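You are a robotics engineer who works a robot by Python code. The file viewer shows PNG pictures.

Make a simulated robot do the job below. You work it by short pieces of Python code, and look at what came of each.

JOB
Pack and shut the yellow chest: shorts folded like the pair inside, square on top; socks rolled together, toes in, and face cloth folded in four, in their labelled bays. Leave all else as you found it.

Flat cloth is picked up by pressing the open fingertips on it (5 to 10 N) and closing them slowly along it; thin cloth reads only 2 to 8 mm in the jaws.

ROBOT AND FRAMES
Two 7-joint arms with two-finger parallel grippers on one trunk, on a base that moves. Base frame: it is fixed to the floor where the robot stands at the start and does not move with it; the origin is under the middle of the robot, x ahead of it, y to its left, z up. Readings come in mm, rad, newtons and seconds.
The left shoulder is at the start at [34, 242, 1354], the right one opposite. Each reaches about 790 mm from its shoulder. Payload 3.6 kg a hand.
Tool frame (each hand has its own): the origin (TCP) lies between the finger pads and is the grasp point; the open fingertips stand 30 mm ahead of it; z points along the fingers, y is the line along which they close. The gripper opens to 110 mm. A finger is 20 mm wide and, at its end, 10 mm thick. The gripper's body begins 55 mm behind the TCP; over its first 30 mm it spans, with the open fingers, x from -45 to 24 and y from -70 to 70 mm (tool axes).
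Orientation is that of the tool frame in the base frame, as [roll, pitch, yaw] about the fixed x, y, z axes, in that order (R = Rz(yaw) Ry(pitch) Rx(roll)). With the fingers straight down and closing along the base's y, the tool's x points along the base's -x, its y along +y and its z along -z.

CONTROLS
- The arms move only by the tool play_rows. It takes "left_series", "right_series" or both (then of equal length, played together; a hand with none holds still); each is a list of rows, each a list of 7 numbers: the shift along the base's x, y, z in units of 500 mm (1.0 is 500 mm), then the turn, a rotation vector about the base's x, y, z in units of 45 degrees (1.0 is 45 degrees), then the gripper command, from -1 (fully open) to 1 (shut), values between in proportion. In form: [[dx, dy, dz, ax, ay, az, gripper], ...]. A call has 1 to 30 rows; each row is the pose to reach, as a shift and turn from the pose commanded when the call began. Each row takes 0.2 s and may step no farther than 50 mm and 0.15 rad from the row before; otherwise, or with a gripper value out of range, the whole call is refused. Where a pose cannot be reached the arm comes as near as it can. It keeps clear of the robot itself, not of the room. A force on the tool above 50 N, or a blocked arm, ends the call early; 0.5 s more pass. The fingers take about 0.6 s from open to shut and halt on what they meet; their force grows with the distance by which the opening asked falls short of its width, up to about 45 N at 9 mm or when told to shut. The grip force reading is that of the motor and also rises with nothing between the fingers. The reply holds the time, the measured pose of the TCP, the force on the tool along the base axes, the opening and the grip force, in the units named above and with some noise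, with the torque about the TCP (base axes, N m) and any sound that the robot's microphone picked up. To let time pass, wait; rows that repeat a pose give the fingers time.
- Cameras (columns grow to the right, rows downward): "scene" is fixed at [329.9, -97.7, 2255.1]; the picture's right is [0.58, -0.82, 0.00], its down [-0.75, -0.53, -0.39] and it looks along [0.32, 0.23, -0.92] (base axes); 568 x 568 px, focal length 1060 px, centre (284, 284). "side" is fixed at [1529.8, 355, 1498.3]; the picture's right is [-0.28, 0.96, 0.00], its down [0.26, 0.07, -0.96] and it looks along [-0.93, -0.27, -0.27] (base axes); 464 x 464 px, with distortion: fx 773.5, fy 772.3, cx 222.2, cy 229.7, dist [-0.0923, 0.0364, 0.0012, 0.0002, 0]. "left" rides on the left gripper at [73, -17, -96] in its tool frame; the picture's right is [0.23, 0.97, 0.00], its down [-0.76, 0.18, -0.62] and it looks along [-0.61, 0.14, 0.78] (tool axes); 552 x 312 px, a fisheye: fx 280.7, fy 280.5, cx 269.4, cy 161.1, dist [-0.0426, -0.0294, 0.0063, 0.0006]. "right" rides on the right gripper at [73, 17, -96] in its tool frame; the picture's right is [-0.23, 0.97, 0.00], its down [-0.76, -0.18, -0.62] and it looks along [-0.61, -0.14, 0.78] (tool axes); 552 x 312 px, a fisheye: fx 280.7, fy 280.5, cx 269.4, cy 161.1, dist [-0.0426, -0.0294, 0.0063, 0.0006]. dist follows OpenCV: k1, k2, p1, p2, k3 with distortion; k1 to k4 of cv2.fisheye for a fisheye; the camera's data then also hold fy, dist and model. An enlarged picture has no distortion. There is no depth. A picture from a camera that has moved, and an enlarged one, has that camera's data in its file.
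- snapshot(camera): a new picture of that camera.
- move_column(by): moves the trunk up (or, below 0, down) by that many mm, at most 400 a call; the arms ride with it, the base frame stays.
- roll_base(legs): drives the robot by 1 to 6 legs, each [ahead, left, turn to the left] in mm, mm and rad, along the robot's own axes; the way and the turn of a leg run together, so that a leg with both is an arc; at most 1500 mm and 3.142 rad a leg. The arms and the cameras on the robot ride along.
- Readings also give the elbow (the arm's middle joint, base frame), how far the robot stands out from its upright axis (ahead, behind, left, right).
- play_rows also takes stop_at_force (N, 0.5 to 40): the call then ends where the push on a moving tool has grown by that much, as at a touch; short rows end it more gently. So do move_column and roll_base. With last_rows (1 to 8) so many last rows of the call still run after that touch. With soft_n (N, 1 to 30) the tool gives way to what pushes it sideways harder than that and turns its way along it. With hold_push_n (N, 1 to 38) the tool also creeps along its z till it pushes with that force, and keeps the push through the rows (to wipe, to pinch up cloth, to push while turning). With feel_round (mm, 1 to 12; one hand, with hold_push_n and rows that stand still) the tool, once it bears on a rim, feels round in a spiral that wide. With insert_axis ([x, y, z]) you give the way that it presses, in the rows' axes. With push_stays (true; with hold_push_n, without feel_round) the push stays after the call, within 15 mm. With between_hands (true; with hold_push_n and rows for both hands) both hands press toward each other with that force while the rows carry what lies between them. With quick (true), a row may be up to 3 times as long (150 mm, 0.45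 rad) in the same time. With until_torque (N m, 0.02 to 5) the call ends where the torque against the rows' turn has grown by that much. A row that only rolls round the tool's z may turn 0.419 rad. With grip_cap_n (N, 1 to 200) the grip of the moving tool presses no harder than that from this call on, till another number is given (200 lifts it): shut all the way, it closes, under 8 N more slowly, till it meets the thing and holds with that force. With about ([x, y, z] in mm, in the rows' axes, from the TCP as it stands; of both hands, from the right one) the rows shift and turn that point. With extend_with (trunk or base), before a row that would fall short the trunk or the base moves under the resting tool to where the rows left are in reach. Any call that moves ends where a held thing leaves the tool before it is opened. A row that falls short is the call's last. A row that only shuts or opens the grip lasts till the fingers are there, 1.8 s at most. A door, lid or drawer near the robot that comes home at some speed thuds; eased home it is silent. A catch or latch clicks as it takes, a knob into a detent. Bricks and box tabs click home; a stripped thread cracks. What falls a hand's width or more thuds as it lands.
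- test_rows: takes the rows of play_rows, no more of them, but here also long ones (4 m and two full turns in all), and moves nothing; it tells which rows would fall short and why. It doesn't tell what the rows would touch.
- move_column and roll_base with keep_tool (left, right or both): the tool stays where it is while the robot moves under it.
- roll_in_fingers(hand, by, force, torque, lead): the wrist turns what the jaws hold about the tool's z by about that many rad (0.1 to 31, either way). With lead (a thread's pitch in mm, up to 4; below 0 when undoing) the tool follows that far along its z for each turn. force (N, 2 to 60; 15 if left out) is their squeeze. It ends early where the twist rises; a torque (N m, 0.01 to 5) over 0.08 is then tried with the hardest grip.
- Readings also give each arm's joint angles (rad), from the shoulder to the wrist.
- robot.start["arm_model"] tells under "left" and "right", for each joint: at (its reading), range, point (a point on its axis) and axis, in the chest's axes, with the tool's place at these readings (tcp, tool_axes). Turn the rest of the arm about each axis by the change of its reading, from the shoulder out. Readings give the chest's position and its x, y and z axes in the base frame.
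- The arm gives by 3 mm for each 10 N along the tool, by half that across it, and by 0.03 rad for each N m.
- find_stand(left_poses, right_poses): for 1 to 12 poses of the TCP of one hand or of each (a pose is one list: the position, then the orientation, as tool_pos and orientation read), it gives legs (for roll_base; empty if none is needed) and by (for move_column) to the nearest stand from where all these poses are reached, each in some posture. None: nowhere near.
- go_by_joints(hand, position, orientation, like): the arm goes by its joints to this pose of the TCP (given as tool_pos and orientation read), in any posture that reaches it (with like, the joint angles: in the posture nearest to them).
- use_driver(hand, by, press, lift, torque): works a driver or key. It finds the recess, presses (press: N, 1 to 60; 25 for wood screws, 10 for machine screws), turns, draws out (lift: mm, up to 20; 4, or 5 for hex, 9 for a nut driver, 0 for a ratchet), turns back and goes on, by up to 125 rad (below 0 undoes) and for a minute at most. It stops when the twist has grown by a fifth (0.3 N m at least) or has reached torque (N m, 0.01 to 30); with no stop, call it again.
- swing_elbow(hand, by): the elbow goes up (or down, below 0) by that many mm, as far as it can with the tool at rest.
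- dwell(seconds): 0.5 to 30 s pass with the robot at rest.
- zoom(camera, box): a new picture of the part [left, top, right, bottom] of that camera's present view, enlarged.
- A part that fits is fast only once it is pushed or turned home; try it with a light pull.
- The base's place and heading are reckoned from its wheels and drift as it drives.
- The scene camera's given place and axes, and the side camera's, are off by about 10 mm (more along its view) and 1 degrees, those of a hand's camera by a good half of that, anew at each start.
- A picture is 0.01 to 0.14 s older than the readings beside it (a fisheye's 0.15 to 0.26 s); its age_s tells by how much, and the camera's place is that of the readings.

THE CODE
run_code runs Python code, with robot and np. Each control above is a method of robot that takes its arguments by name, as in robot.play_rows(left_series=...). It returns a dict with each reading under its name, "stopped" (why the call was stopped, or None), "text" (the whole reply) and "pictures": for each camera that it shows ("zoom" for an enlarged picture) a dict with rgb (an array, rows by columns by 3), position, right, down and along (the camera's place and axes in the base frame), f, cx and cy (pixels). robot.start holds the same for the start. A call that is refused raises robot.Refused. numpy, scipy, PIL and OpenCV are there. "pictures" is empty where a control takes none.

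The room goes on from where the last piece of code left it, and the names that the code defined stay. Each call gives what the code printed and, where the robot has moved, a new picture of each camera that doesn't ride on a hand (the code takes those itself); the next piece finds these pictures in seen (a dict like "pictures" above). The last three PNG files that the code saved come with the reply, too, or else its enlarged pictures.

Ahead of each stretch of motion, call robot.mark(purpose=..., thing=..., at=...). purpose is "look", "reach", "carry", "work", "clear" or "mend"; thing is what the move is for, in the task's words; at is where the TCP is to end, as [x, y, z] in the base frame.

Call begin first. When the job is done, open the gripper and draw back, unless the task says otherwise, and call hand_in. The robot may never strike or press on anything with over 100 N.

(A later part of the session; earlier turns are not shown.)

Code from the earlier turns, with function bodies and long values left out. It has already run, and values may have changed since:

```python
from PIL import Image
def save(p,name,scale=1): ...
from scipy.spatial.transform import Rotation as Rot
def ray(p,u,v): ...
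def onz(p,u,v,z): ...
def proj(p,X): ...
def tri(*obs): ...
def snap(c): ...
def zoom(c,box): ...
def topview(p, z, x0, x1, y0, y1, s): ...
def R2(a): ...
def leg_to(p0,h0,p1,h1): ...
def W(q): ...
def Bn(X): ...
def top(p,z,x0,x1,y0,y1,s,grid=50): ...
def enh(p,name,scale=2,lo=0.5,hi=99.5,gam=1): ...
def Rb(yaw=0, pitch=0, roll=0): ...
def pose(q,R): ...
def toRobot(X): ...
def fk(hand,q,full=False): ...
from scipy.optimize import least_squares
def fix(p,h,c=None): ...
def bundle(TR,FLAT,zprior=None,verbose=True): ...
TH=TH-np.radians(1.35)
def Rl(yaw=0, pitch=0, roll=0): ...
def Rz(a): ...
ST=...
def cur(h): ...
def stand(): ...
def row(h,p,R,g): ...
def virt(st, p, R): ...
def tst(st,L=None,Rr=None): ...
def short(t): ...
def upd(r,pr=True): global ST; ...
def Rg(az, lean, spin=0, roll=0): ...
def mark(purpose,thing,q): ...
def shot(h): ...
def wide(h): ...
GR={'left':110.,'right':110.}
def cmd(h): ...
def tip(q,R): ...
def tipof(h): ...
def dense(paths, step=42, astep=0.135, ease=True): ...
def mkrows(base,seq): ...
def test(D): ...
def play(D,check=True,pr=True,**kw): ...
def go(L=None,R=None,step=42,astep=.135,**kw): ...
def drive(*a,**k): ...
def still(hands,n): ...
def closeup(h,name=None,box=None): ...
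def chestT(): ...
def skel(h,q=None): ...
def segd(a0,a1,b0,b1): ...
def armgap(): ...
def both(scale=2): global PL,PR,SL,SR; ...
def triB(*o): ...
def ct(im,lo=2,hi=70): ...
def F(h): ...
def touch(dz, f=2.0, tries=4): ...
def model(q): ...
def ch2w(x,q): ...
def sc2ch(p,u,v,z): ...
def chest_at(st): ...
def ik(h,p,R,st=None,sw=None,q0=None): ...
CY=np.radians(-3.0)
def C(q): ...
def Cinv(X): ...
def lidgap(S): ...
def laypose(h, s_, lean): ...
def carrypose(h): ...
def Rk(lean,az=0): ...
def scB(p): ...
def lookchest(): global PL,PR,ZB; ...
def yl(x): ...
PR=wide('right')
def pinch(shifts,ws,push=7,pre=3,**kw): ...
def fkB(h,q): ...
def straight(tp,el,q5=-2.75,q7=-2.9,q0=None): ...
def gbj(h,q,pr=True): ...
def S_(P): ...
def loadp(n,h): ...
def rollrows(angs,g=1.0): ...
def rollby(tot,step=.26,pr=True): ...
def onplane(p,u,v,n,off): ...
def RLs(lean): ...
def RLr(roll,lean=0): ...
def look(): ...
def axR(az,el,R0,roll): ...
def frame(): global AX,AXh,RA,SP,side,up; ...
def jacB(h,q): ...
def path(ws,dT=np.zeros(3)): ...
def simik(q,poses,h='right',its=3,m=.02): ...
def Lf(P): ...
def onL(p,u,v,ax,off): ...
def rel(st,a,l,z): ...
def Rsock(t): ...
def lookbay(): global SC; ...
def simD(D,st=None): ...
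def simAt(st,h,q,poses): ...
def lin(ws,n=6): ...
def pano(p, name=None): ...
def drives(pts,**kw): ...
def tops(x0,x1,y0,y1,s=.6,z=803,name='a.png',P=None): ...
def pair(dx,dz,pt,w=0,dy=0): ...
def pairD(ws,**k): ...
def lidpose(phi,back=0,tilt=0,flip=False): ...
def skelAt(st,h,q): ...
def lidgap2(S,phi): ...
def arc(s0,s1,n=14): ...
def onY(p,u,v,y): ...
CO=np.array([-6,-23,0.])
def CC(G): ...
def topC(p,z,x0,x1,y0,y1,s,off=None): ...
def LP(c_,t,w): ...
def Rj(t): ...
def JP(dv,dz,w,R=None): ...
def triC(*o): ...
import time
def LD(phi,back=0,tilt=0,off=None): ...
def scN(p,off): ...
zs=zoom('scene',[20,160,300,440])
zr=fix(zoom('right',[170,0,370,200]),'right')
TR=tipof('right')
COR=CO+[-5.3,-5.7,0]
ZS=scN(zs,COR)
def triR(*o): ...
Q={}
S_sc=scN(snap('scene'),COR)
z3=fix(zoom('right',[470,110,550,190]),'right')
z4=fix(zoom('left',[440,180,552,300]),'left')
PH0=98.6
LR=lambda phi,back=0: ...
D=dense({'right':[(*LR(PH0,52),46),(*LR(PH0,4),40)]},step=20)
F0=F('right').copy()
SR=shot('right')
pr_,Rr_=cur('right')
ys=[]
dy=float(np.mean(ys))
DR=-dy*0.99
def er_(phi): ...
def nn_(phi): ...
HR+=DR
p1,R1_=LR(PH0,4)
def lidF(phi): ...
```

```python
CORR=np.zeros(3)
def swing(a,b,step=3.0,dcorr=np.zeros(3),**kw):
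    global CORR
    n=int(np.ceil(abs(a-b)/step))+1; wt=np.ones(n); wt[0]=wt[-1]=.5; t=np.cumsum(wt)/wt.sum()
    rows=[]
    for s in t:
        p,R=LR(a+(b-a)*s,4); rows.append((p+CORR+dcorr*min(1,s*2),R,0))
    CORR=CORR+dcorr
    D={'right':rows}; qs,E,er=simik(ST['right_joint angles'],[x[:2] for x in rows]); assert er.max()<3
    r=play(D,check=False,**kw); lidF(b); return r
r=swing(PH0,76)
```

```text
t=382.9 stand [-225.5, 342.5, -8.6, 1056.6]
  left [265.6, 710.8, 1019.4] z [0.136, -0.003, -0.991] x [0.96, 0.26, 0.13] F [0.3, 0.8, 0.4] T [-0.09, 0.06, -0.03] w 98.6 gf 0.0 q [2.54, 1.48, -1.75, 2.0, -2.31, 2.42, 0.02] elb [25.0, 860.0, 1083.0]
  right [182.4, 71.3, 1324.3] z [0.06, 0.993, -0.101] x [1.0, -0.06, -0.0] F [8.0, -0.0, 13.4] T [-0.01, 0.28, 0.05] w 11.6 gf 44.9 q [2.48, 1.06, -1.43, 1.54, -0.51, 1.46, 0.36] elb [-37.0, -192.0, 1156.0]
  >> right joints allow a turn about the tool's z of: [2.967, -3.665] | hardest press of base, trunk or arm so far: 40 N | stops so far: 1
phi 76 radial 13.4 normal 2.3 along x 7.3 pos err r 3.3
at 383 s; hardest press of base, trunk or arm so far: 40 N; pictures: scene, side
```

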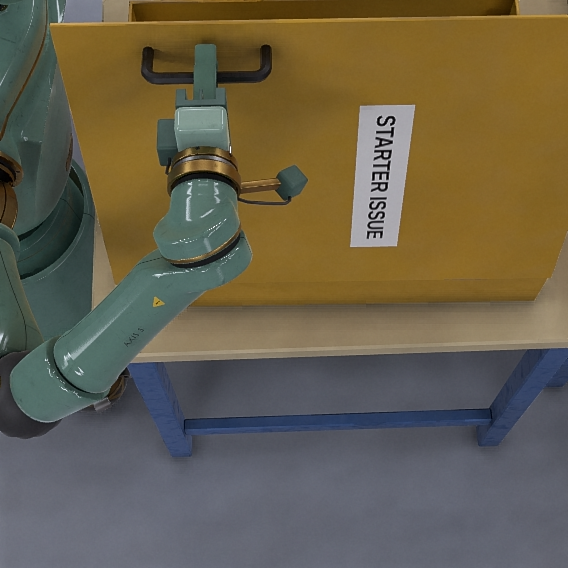

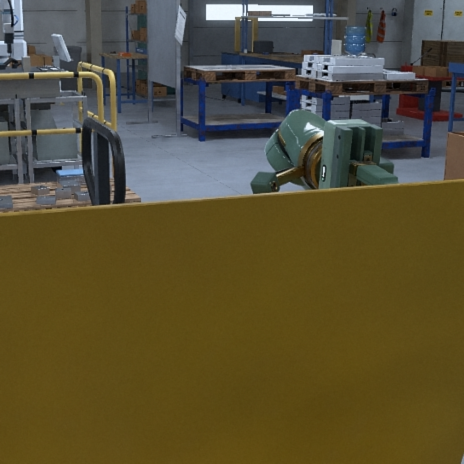

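```python
PTS=[np.array([171.6,-95.0,1311.0]),cur('right')[0].copy()]
def refit():
    P=np.array([Cinv(p)-COR for p in PTS])
    def res(a):
        hy,hz,rad,x0,sl=a
        return np.r_[(np.hypot(P[:,1]-hy,P[:,2]-hz)-rad)/.6,(P[:,0]-x0-sl*(P[:,1]+560))/.6,(hy+461)/6,(hz-899)/5,sl/.012]
    a=least_squares(res,[-461,899,426,155,0]).x; print('fit',a.round(3),res(a).round(1)); return a,P
def swing2(dphi,step=3.0,unload=1.0,**kw):
    a,P=refit(); hy,hz,rad,x0,sl=a
    p_cmd,R_cmd=cmd('right'); Pn=P[-1]; th0=np.arctan2(Pn[2]-hz,Pn[1]-hy); r0=np.hypot(Pn[1]-hy,Pn[2]-hz)
    n=int(np.ceil(abs(dphi)/step))+1; wt=np.ones(n); wt[0]=wt[-1]=.5; t=np.cumsum(wt)/wt.sum(); rows=[]
    axis=Rz(CY)@np.array([1,-sl,0]); axis/=np.linalg.norm(axis)
    for s in t:
        th=th0+np.radians(dphi)*s; y=hy+r0*np.cos(th); z_=hz+r0*np.sin(th)
        rows.append((C(np.array([Pn[0]+sl*(y-Pn[1]),y,z_])+COR),Rot.from_rotvec(axis*np.radians(dphi)*s).as_matrix()@R_cmd,0))
    qs,E,er=simik(ST['right_joint angles'],[x[:2] for x in rows]); assert er.max()<3
    r=play({'right':rows},check=False,**kw); PTS.append(cur('right')[0].copy())
    Pn=Cinv(PTS[-1])-COR; phi=np.degrees(np.arctan2(Pn[2]-hz,Pn[1]-hy))-np.degrees(np.arctan2(46.6,423.7))
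    f=F('right')-F0; print('phi %.1f radial %.1f normal %.1f x %.1f'%(phi,f@er_(phi),f@nn_(phi),f@(Rz(CY)@[1,0,0])),Pn.round(1)); return phi
phi=swing2(-34)
```

```text
fit [-453.831  899.387  427.762  155.669    0.011] [-0.3  0.3 -0.3  0.3  1.2  0.1  0.9]
t=385.9 stand [-225.5, 342.5, -8.6, 1056.5]
  left [265.2, 709.6, 1020.1] z [0.137, -0.001, -0.991] x [0.96, 0.26, 0.13] F [0.5, 0.9, 0.2] T [-0.1, 0.08, -0.03] w 98.6 gf 0.1 q [2.54, 1.48, -1.75, 2.0, -2.31, 2.42, 0.02] elb [25.0, 860.0, 1083.0]
  right [197.1, 299.9, 1223.0] z [0.042, 0.765, -0.643] x [1.0, -0.06, -0.01] F [-0.5, -1.5, -4.6] T [-0.09, 0.24, -0.2] w 11.6 gf 44.9 q [2.65, 0.52, -1.62, 1.67, -0.8, 1.23, 0.75] elb [40.0, -75.0, 1252.0]
  >> right joints allow a turn about the tool's z of: [2.443, -3.84] | hardest press of base, trunk or arm so far: 40 N | stops so far: 1
phi 42.9 radial -3.7 normal -2.6 x -1.1 [ 160.3 -173.9 1223. ]
at 386 s; hardest press of base, trunk or arm so far: 40 N; pictures: scene, side
```

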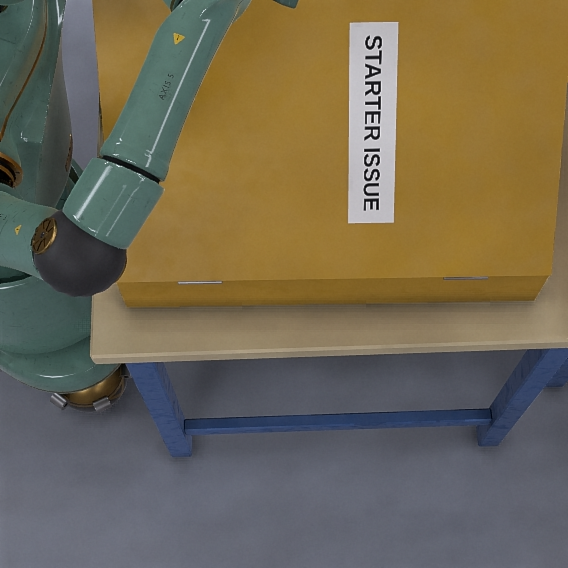

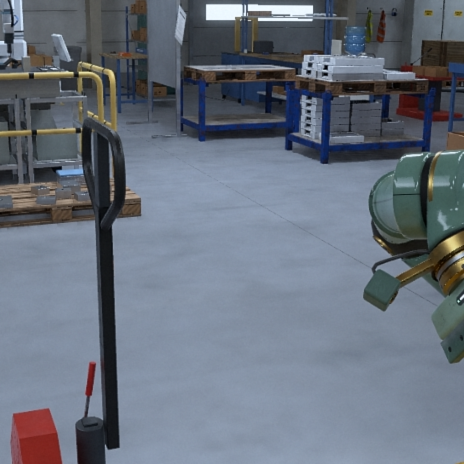

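```python
phi=swing2(-(phi-4.0),step=2.8)
time.sleep(.3); both()
```

```text
fit [-453.747  899.225  427.931  155.608    0.012] [-0.3  0.3  0.  -0.1  0.   0.1  1.2  0.   1. ]
t=389.5 stand [-225.5, 342.5, -8.6, 1057.4]
  left [264.9, 709.4, 1020.2] z [0.137, -0.001, -0.991] x [0.96, 0.26, 0.13] F [0.3, 0.6, 0.5] T [-0.09, 0.05, -0.02] w 98.6 gf 0.1 q [2.54, 1.48, -1.75, 2.0, -2.31, 2.42, 0.02] elb [25.0, 860.0, 1083.0]
  right [205.4, 440.7, 975.3] z [0.005, 0.195, -0.981] x [1.0, -0.06, -0.01] F [-2.8, -5.2, -5.5] T [0.11, 0.01, -0.25] w 11.6 gf 45.4 q [2.61, -0.23, -1.96, 1.48, -0.98, 1.19, 0.95] elb [97.0, 149.0, 1246.0]
  >> right joints allow a turn about the tool's z of: [2.443, -4.014] | hardest press of base, trunk or arm so far: 40 N | stops so far: 1
phi 4.0 radial -5.1 normal -5.0 x -3.2 [161.1 -32.9 975.3]
at 389 s; hardest press of base, trunk or arm so far: 40 N; pictures: scene, side, w.png, left.png, right.png
```

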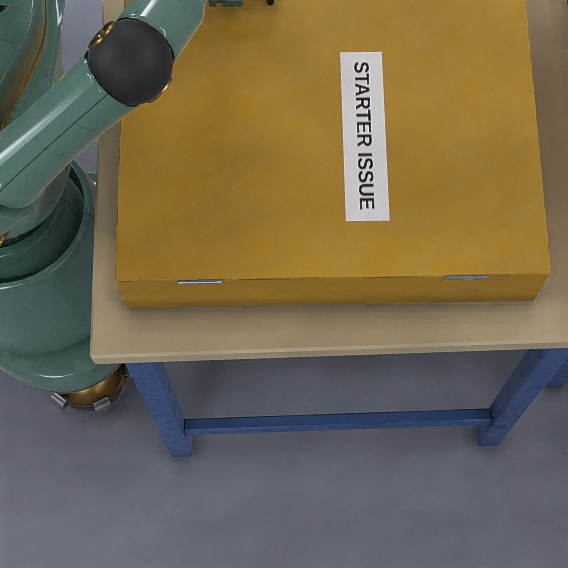

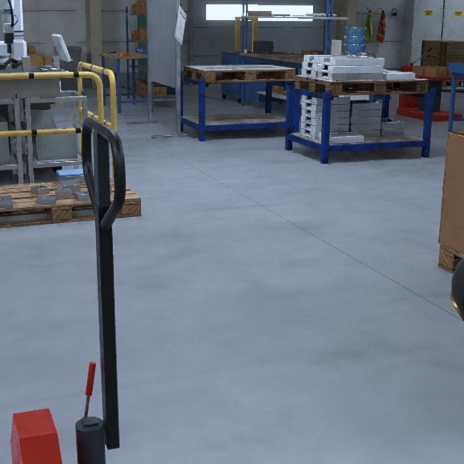

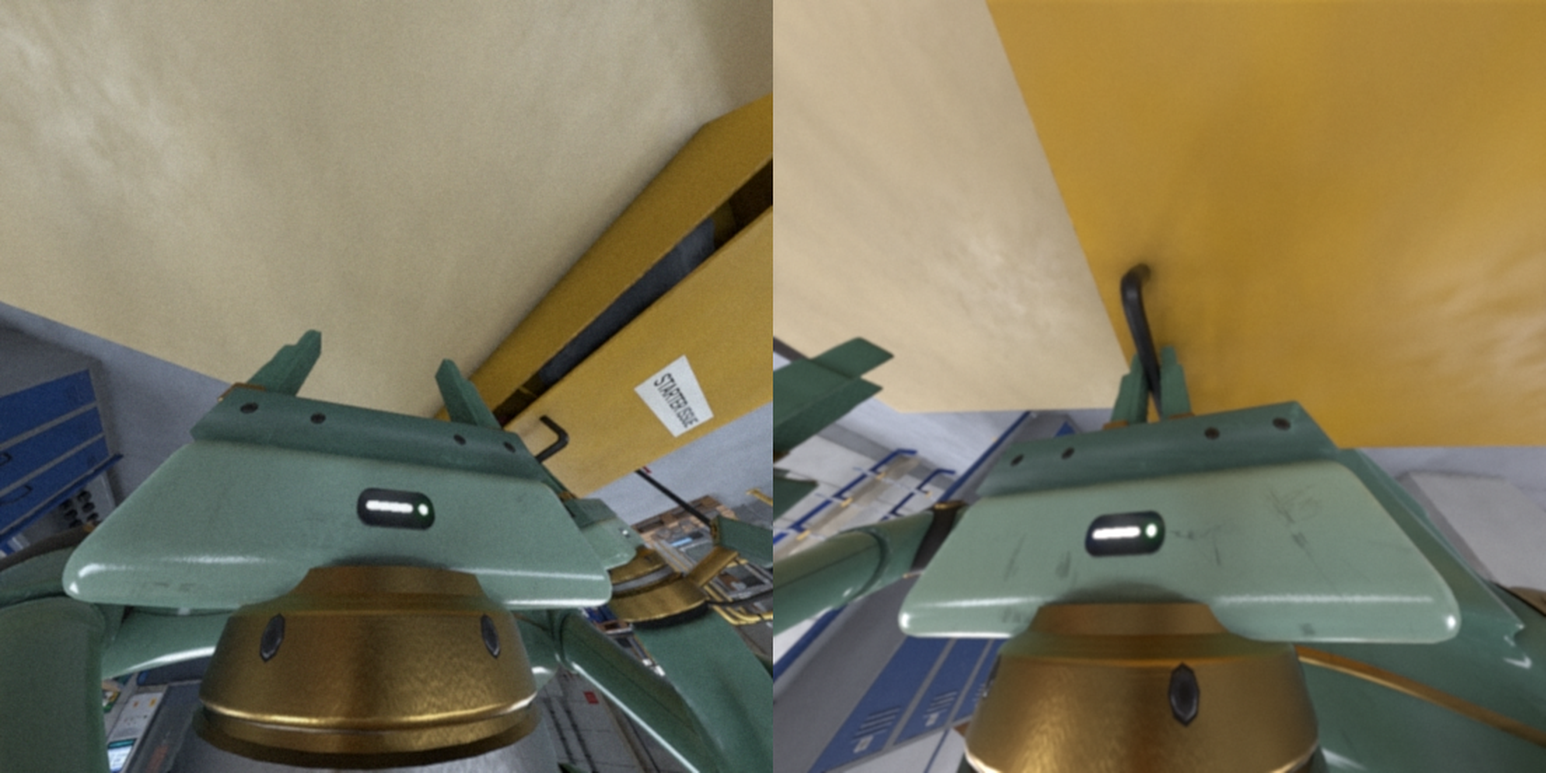

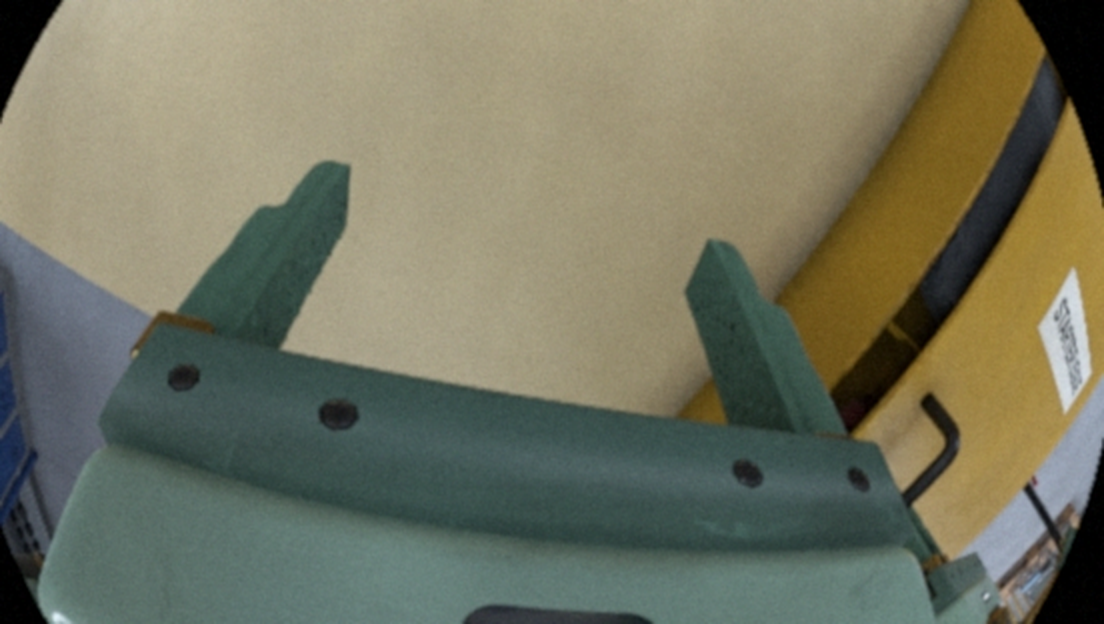

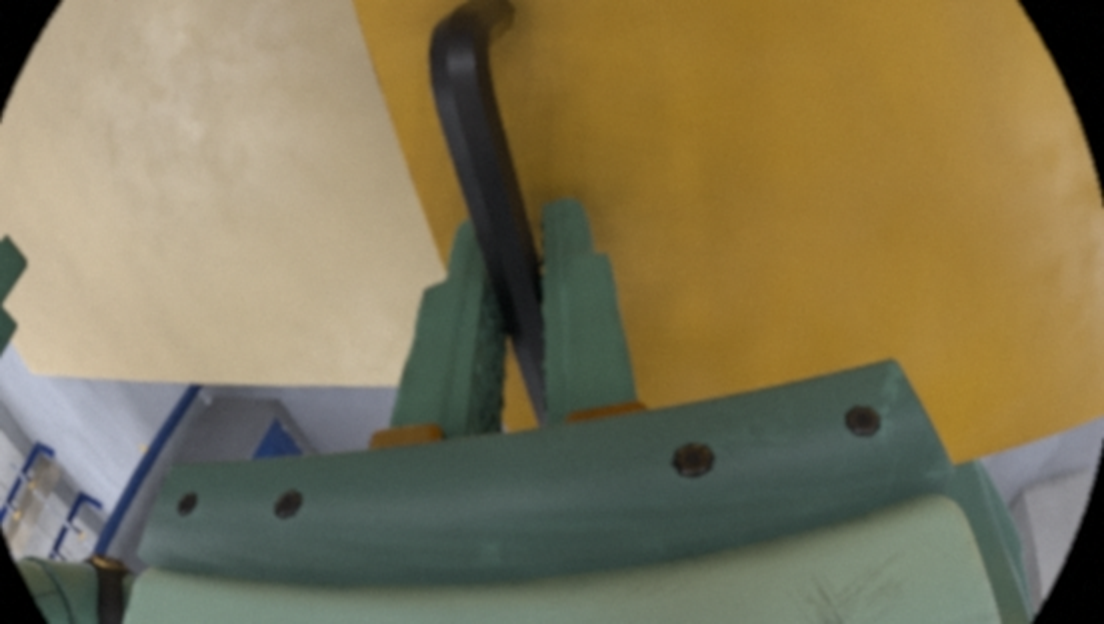

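```python
print(cur('right'))
print(cmd('right'))
print(GR)
```

```text
(array([205.39281435, 440.67173089, 975.3       ]), array([[ 0.99802962, -0.06251794,  0.00532786],
       [-0.06235286, -0.97874412,  0.19537673],
       [-0.00699994, -0.19532397, -0.98071379]]))
(array([206.21082459, 440.79786489, 975.73454237]), array([[ 0.99813471, -0.0610432 ,  0.00091144],
       [-0.06006639, -0.9792746 ,  0.19342514],
       [-0.01091474, -0.19311909, -0.98111461]]))
{'left': np.float64(100.0), 'right': 0}
at 389 s; hardest press of base, trunk or arm so far: 40 N; pictures: none, as the robot has not moved
```

```python
mark('work','yellow chest lid',(205.4,441,945))
phi=swing2(-4.8,step=0.6,stop_at_force=8)
print(ST.get('stopped'), cur('right')[0], F('right'))
print(ST.get('text'))
both()
```

```text
fit [-453.695  899.579  427.597  155.72     0.011] [-0.3  0.2  0.1 -0.  -0.3  0.1  0.6 -0.4  1.2  0.1  0.9]
t=392.0 stand [-225.5, 342.5, -8.6, 1057.9] STOPPED: stopped in row 9 (right hand): the force on the tool changed by as much as was asked; the commanded pose now lies on the row's line, as far along as the tool got
  left [265.0, 710.0, 1020.0] z [0.138, -0.002, -0.99] x [0.96, 0.26, 0.13] F [0.2, 0.8, 0.1] T [-0.1, 0.05, -0.02] w 98.6 gf 0.1 q [2.54, 1.48, -1.75, 2.0, -2.31, 2.42, 0.03] elb [25.0, 860.0, 1083.0]
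  right [205.5, 445.6, 942.3] z [0.0, 0.115, -0.993] x [1.0, -0.06, -0.01] F [-1.1, -2.8, -3.3] T [0.12, 0.39, -0.24] w 11.6 gf 45.0 q [2.55, -0.31, -1.98, 1.44, -1.07, 1.24, 0.98] elb [107.0, 169.0, 1226.0]
  >> right joints allow a turn about the tool's z of: [2.094, -4.014] | hardest press of base, trunk or arm so far: 40 N | stops so far: 1 | stopped in row 9 (right hand): the force on the tool changed by as much as was asked; the commanded pose now lies on the row's line, as far along as the tool got
phi -0.5 radial -2.2 normal -3.1 x -1.7 [161.  -27.9 942.3]
stopped in row 9 (right hand): the force on the tool changed by as much as was asked; the commanded pose now lies on the row's line, as far along as the tool got [205.54181708 445.63437113 942.3       ] [-1.14067136 -2.75660459 -3.3       ]
clock: 392.0
left_tool_pos: [1281.5, 629.6, 1020.0]
left_orientation: [3.103, -0.133, -0.675]
left_wrist_force: [0.8, 0.3, 0.1]
left_wrist_torque: [-0.02, 0.11, -0.02]
left_grip_width: 98.6
left_grasp_force: 0.1
left_joint angles: [2.539, 1.482, -1.751, 1.998, -2.311, 2.416, 0.026]
left_elbow: [1262.0, 912.0, 1082.9]
right_tool_pos: [1032.8, 522.1, 942.3]
right_orientation: [-3.027, 0.007, -1.004]
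right_wrist_force: [-2.9, -0.7, -3.3]
right_wrist_torque: [0.39, 0.13, -0.24]
right_grip_width: 11.6
right_grasp_force: 45.0
right_joint angles: [2.546, -0.307, -1.976, 1.436, -1.072, 1.239, 0.979]
right_elbow: [751.2, 439.1, 1226.2]
right joints allow a turn about the tool's z of: [2.094, -4.014]
trunk travel left (down, up): [-171.0, 592.0]
robot x, y, heading: [695.7, 809.9, -1.091]
stands out: [520.0, 330.0, 620.0, 310.0]
chest position: [743.3, 716.9, 1057.9]
chest axes: [[0.442, -0.8499, -0.2868], [0.8872, 0.4614, -0.0001], [0.1324, -0.2544, 0.958]]
hardest press of base, trunk or arm so far: 40 N
stops so far: 1
stopped in row 9 (right hand): the force on the tool changed by as much as was asked; the commanded pose now lies on the row's line, as far along as the tool got
at 392 s; hardest press of base, trunk or arm so far: 40 N; pictures: scene, side, w.png, left.png, right.png
```

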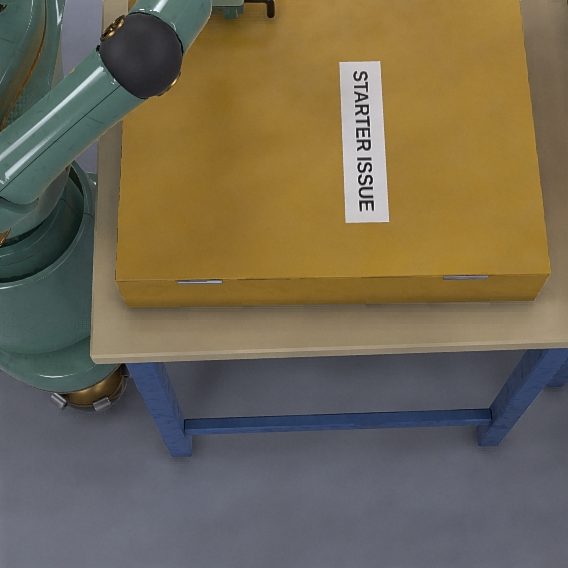

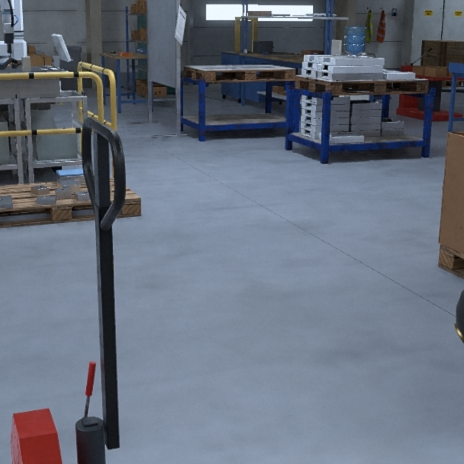

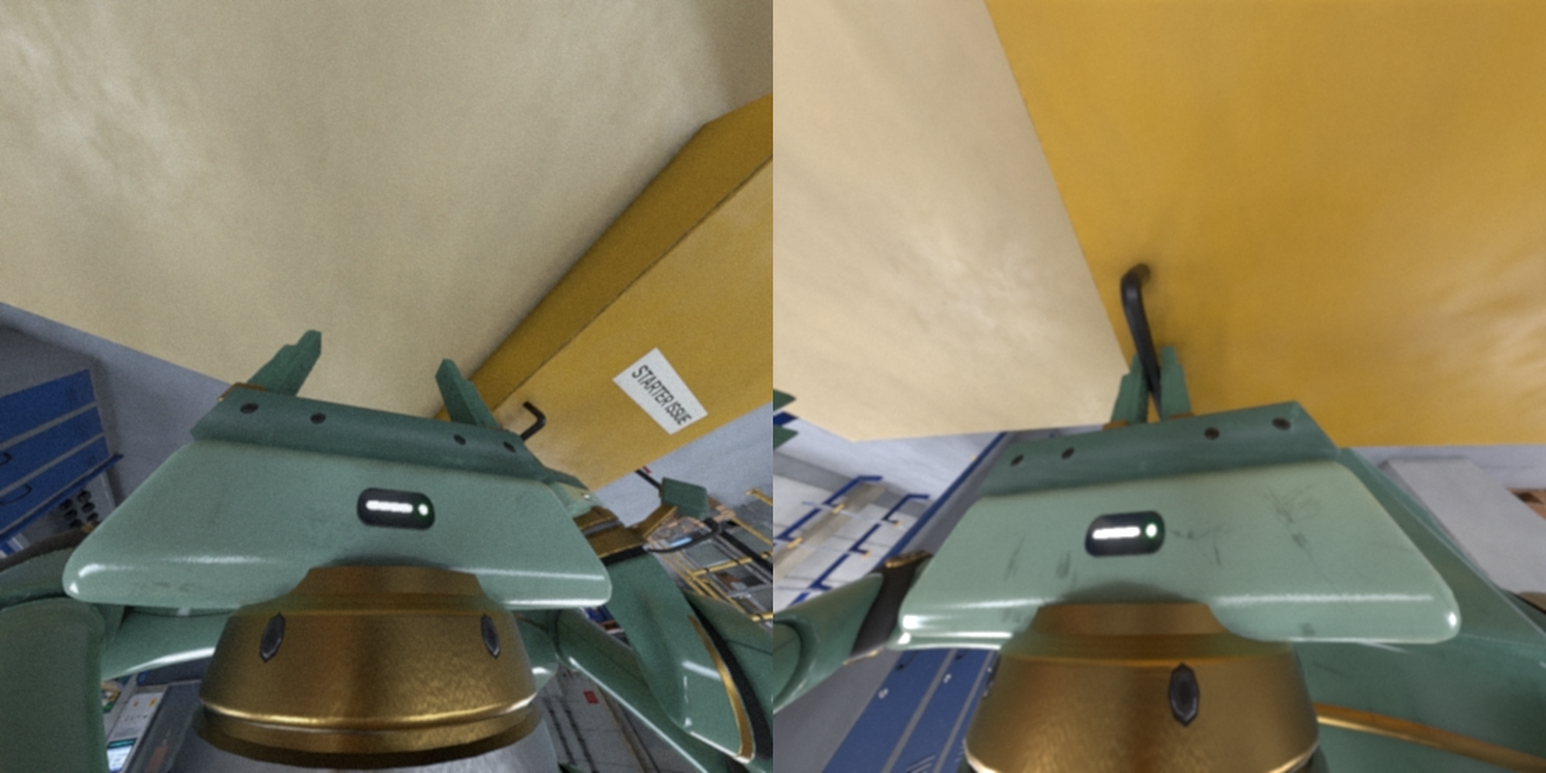

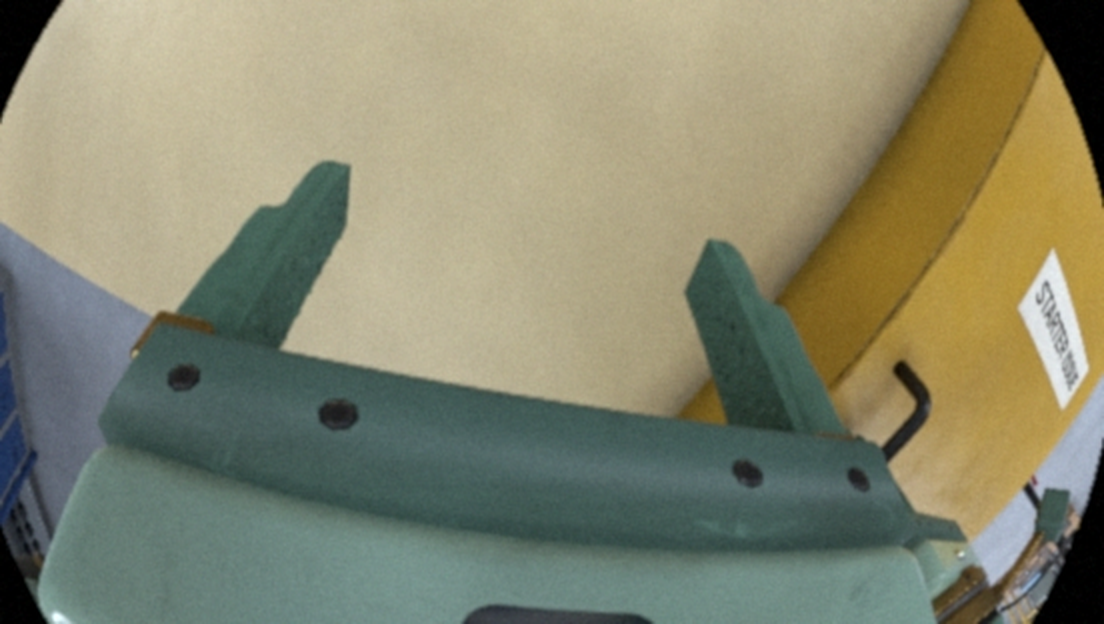

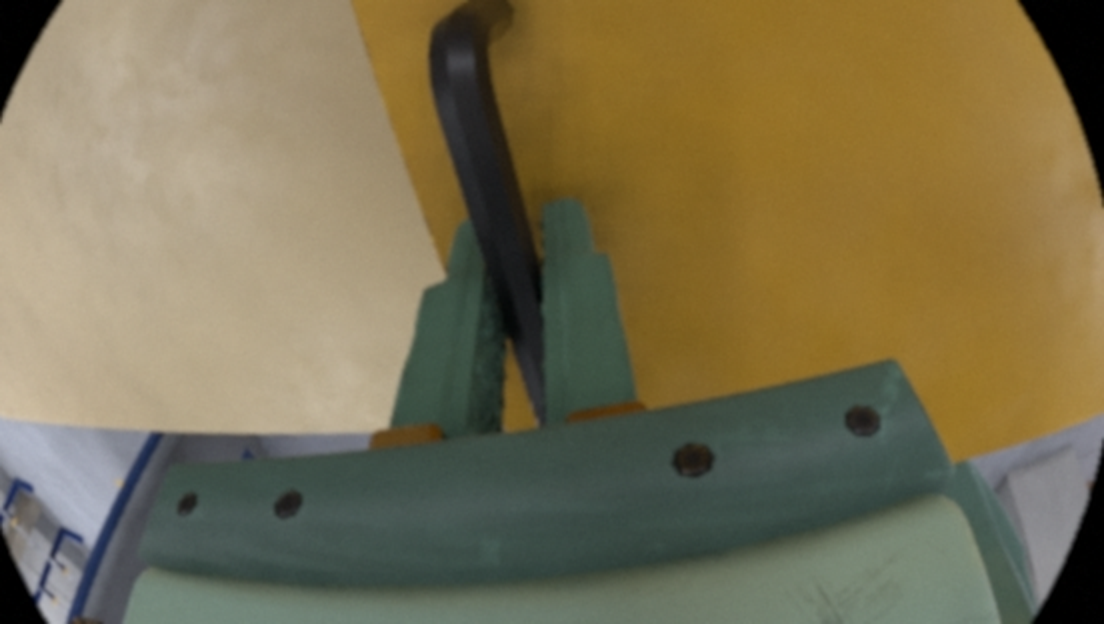

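```python
r=robot.zoom(camera='left',box=[380,10,552,220])
Image.fromarray(r['pictures']['zoom']['rgb'].astype('uint8')).save('z1.png')
print(F0, F('right'))
```

```text
[ 0.66880427 -0.6104923  -0.2       ] [-1.14067136 -2.75660459 -3.3       ]
at 392 s; hardest press of base, trunk or arm so far: 40 N; pictures: z1.png
```

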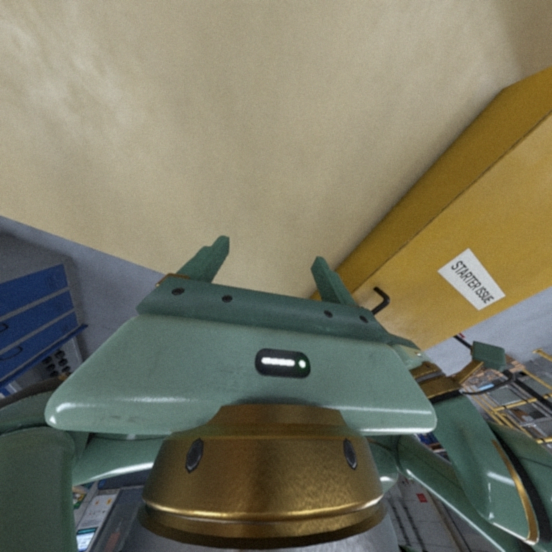

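```python
r=robot.zoom(camera='left',box=[420,60,510,150])
Image.fromarray(r['pictures']['zoom']['rgb'].astype('uint8')).save('z1.png')
r=robot.zoom(camera='scene',box=[100,180,300,380])
Image.fromarray(r['pictures']['zoom']['rgb'].astype('uint8')).save('z2.png')
```

```text
at 392 s; hardest press of base, trunk or arm so far: 40 N; pictures: z1.png, z2.png
```

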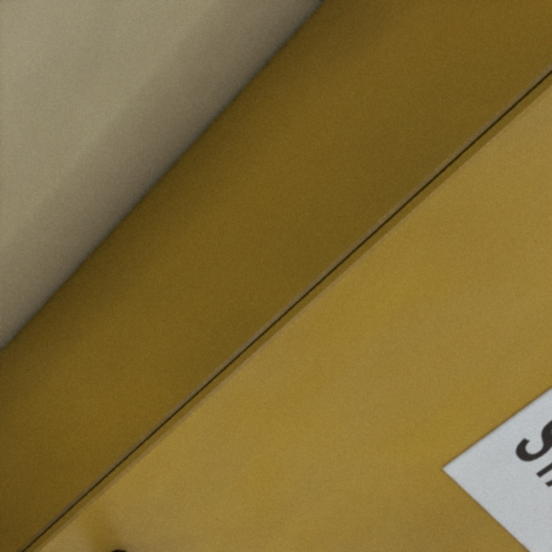

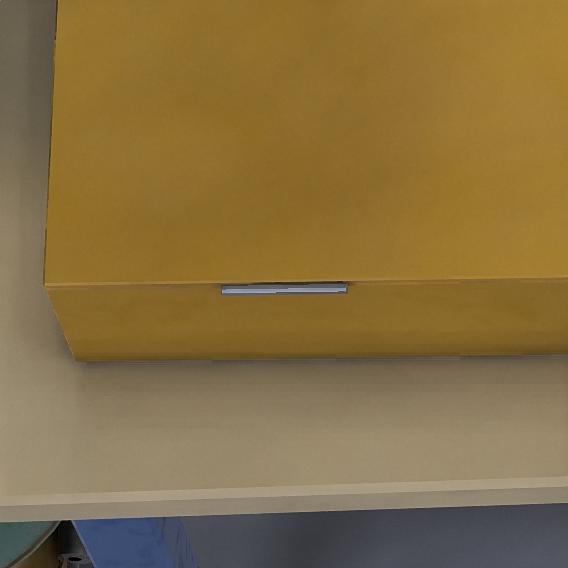

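```python
p,R=cmd('right'); z=R[:,2]
def mkD(end):
    D=dense({'right':[(p-z*45,R,50),(end,R,100)]},step=35)
    D['right']=[(p,R,30),(p,R,45)]+[(a[0],a[1],max(a[2],45)) for a in D['right']]
    return D
for end in ([205,430,1070],[225,400,1080],[215,420,1090]):
    D=mkD(np.array(end,float))
    try:
        out=simD(D)
    except Exception as e: print(e)
    print(test(D))
print([(a[0].round(),round(float(a[2]))) for a in D['right']])
```

```text
right end q [ 2.73 -0.23 -1.88  1.28 -1.03  1.59  0.73] elbow [  72.  152. 1274.] min elbow z 1226.0 err 0.0
armgap 278 lidgap 65
every row is in reach
right end q [ 2.72 -0.16 -1.91  1.28 -1.05  1.63  0.65] elbow [  75.  131. 1276.] min elbow z 1226.0 err 0.0
armgap 277 lidgap 57
every row is in reach
right end q [ 2.74 -0.22 -1.89  1.22 -1.04  1.66  0.65] elbow [  69.  148. 1277.] min elbow z 1226.0 err 0.0
armgap 277 lidgap 65
every row is in reach
[(array([206., 446., 942.]), 30), (array([206., 446., 942.]), 45), (array([206., 444., 957.]), 45), (array([206., 440., 987.]), 50), (array([ 206.,  436., 1017.]), 64), (array([ 209.,  430., 1046.]), 79), (array([ 213.,  424., 1075.]), 93), (array([ 215.,  420., 1090.]), 100)]
at 392 s; hardest press of base, trunk or arm so far: 40 N; pictures: scene, side
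```

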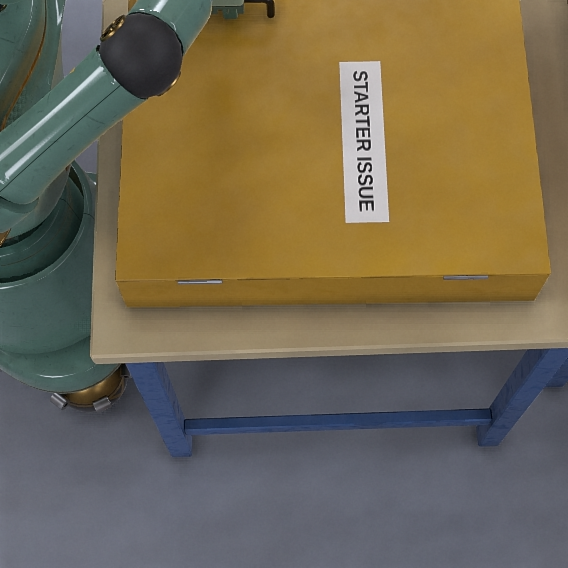

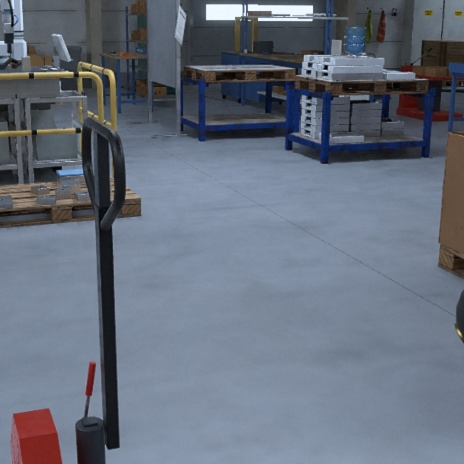

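```python
end=np.array([212.,418,1105])
D=mkD(end); D['right']=D['right'][1:]
mark('clear','yellow chest lid',end)
r=play(D)
both()
```

```text
t=394.1 stand [-225.5, 342.5, -8.6, 1057.2]
  left [265.1, 710.1, 1019.9] z [0.138, -0.002, -0.99] x [0.96, 0.26, 0.13] F [0.4, 0.8, -0.1] T [-0.09, 0.05, -0.01] w 98.6 gf 0.1 q [2.54, 1.48, -1.75, 2.0, -2.31, 2.42, 0.02] elb [25.0, 860.0, 1083.0]
  right [212.4, 418.5, 1105.6] z [-0.004, 0.116, -0.993] x [1.0, -0.06, -0.01] F [0.3, -0.5, -0.6] T [0.05, 0.04, 0.03] w 99.6 gf 0.1 q [2.7, -0.2, -1.79, 1.19, -1.17, 1.77, 0.66] elb [77.0, 141.0, 1271.0]
  >> right joints allow a turn about the tool's z of: [2.443, -3.665] | hardest press of base, trunk or arm so far: 40 N | stops so far: 1
at 394 s; hardest press of base, trunk or arm so far: 40 N; pictures: scene, side, w.png, left.png, right.png
```

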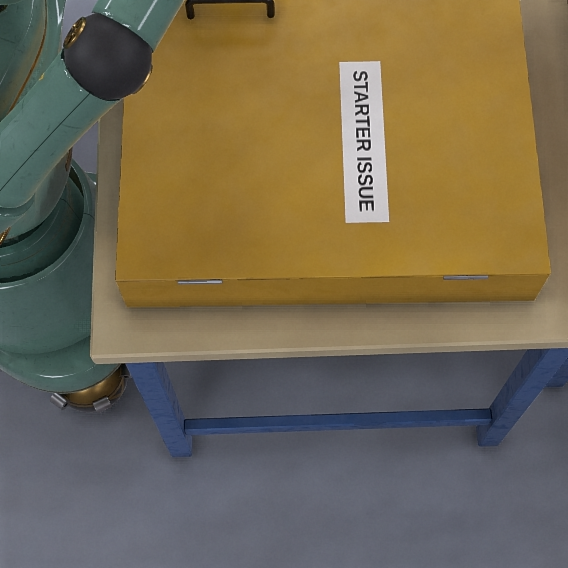

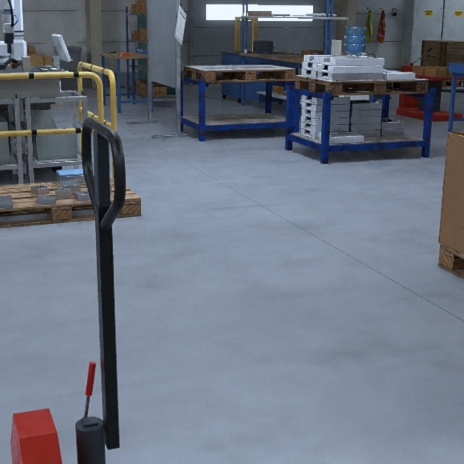

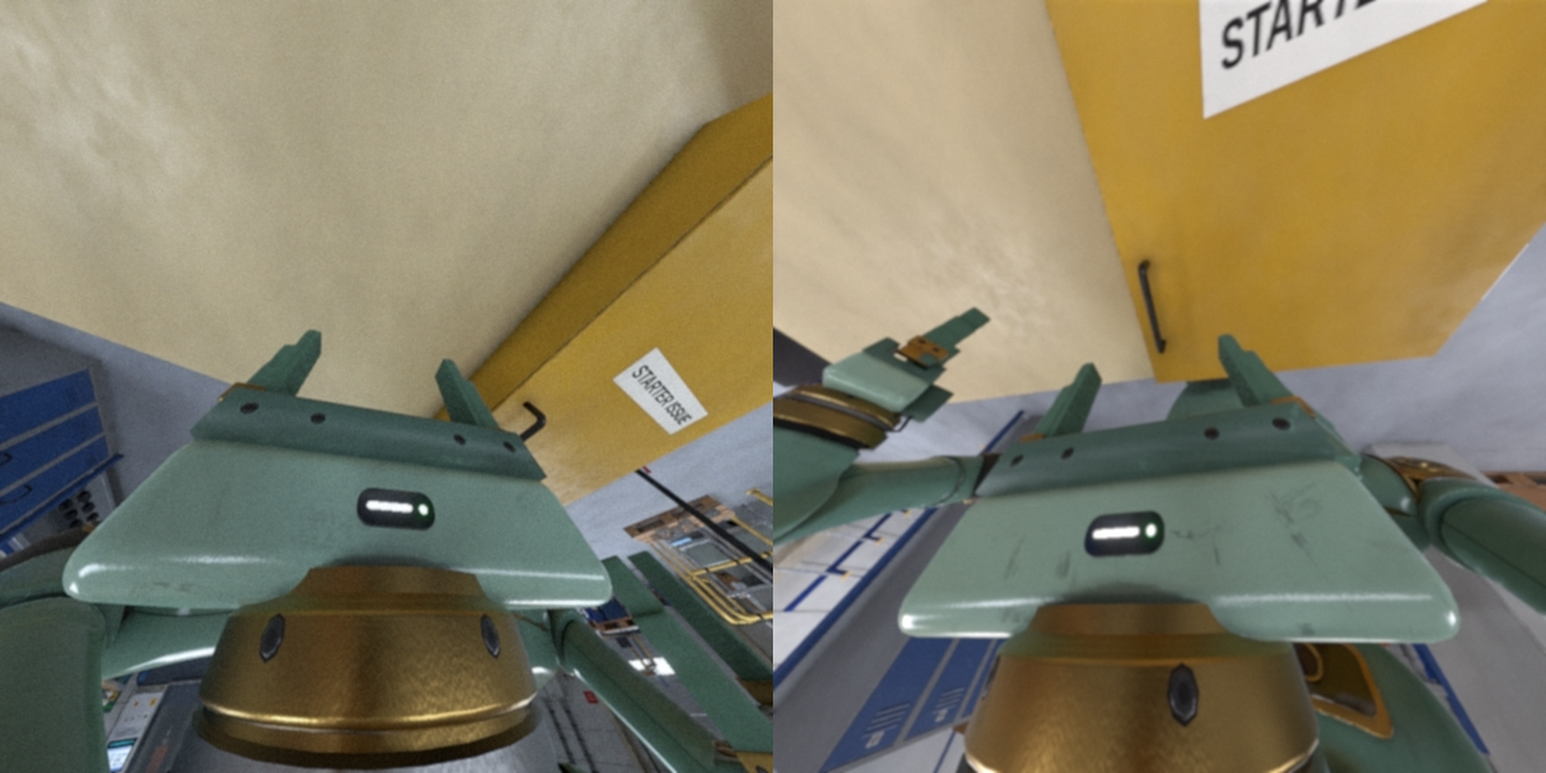

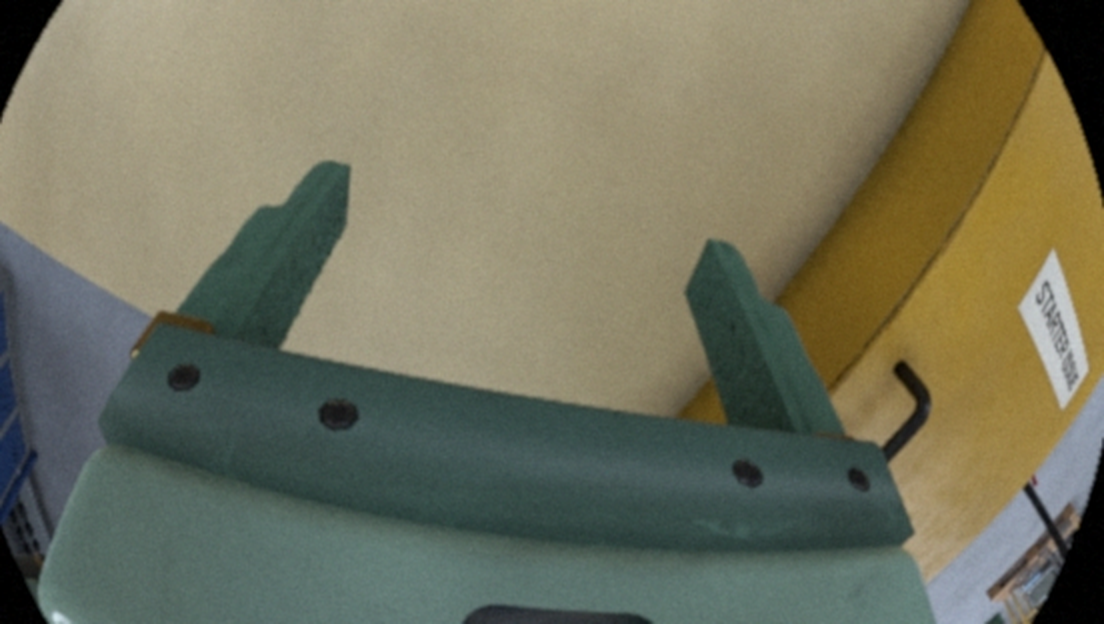

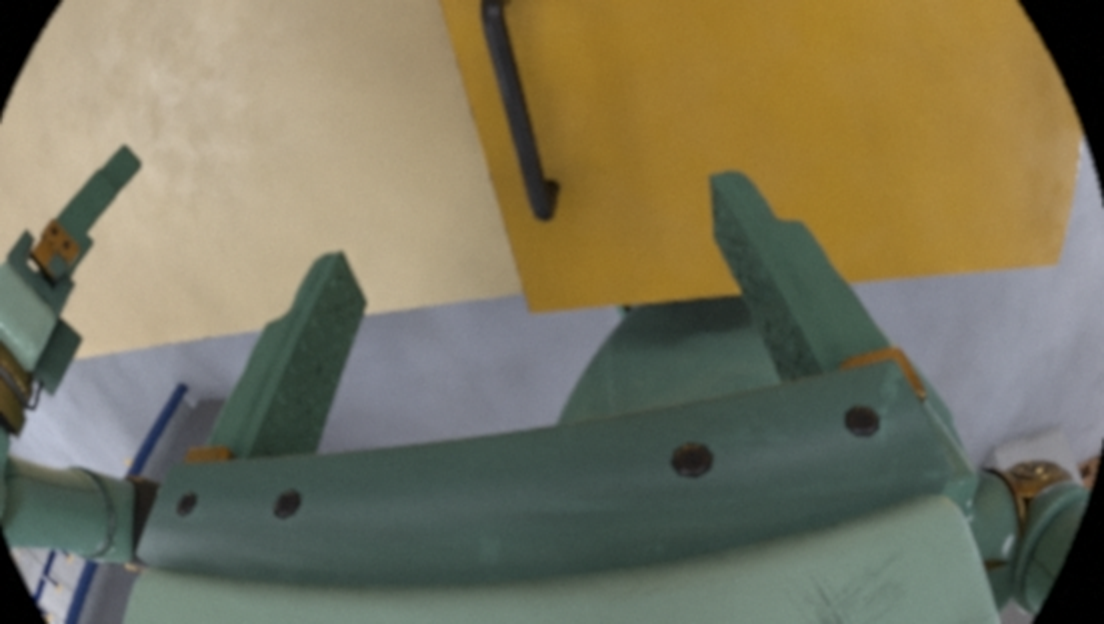

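Request:
hand_in()

```text
Handed in.
```

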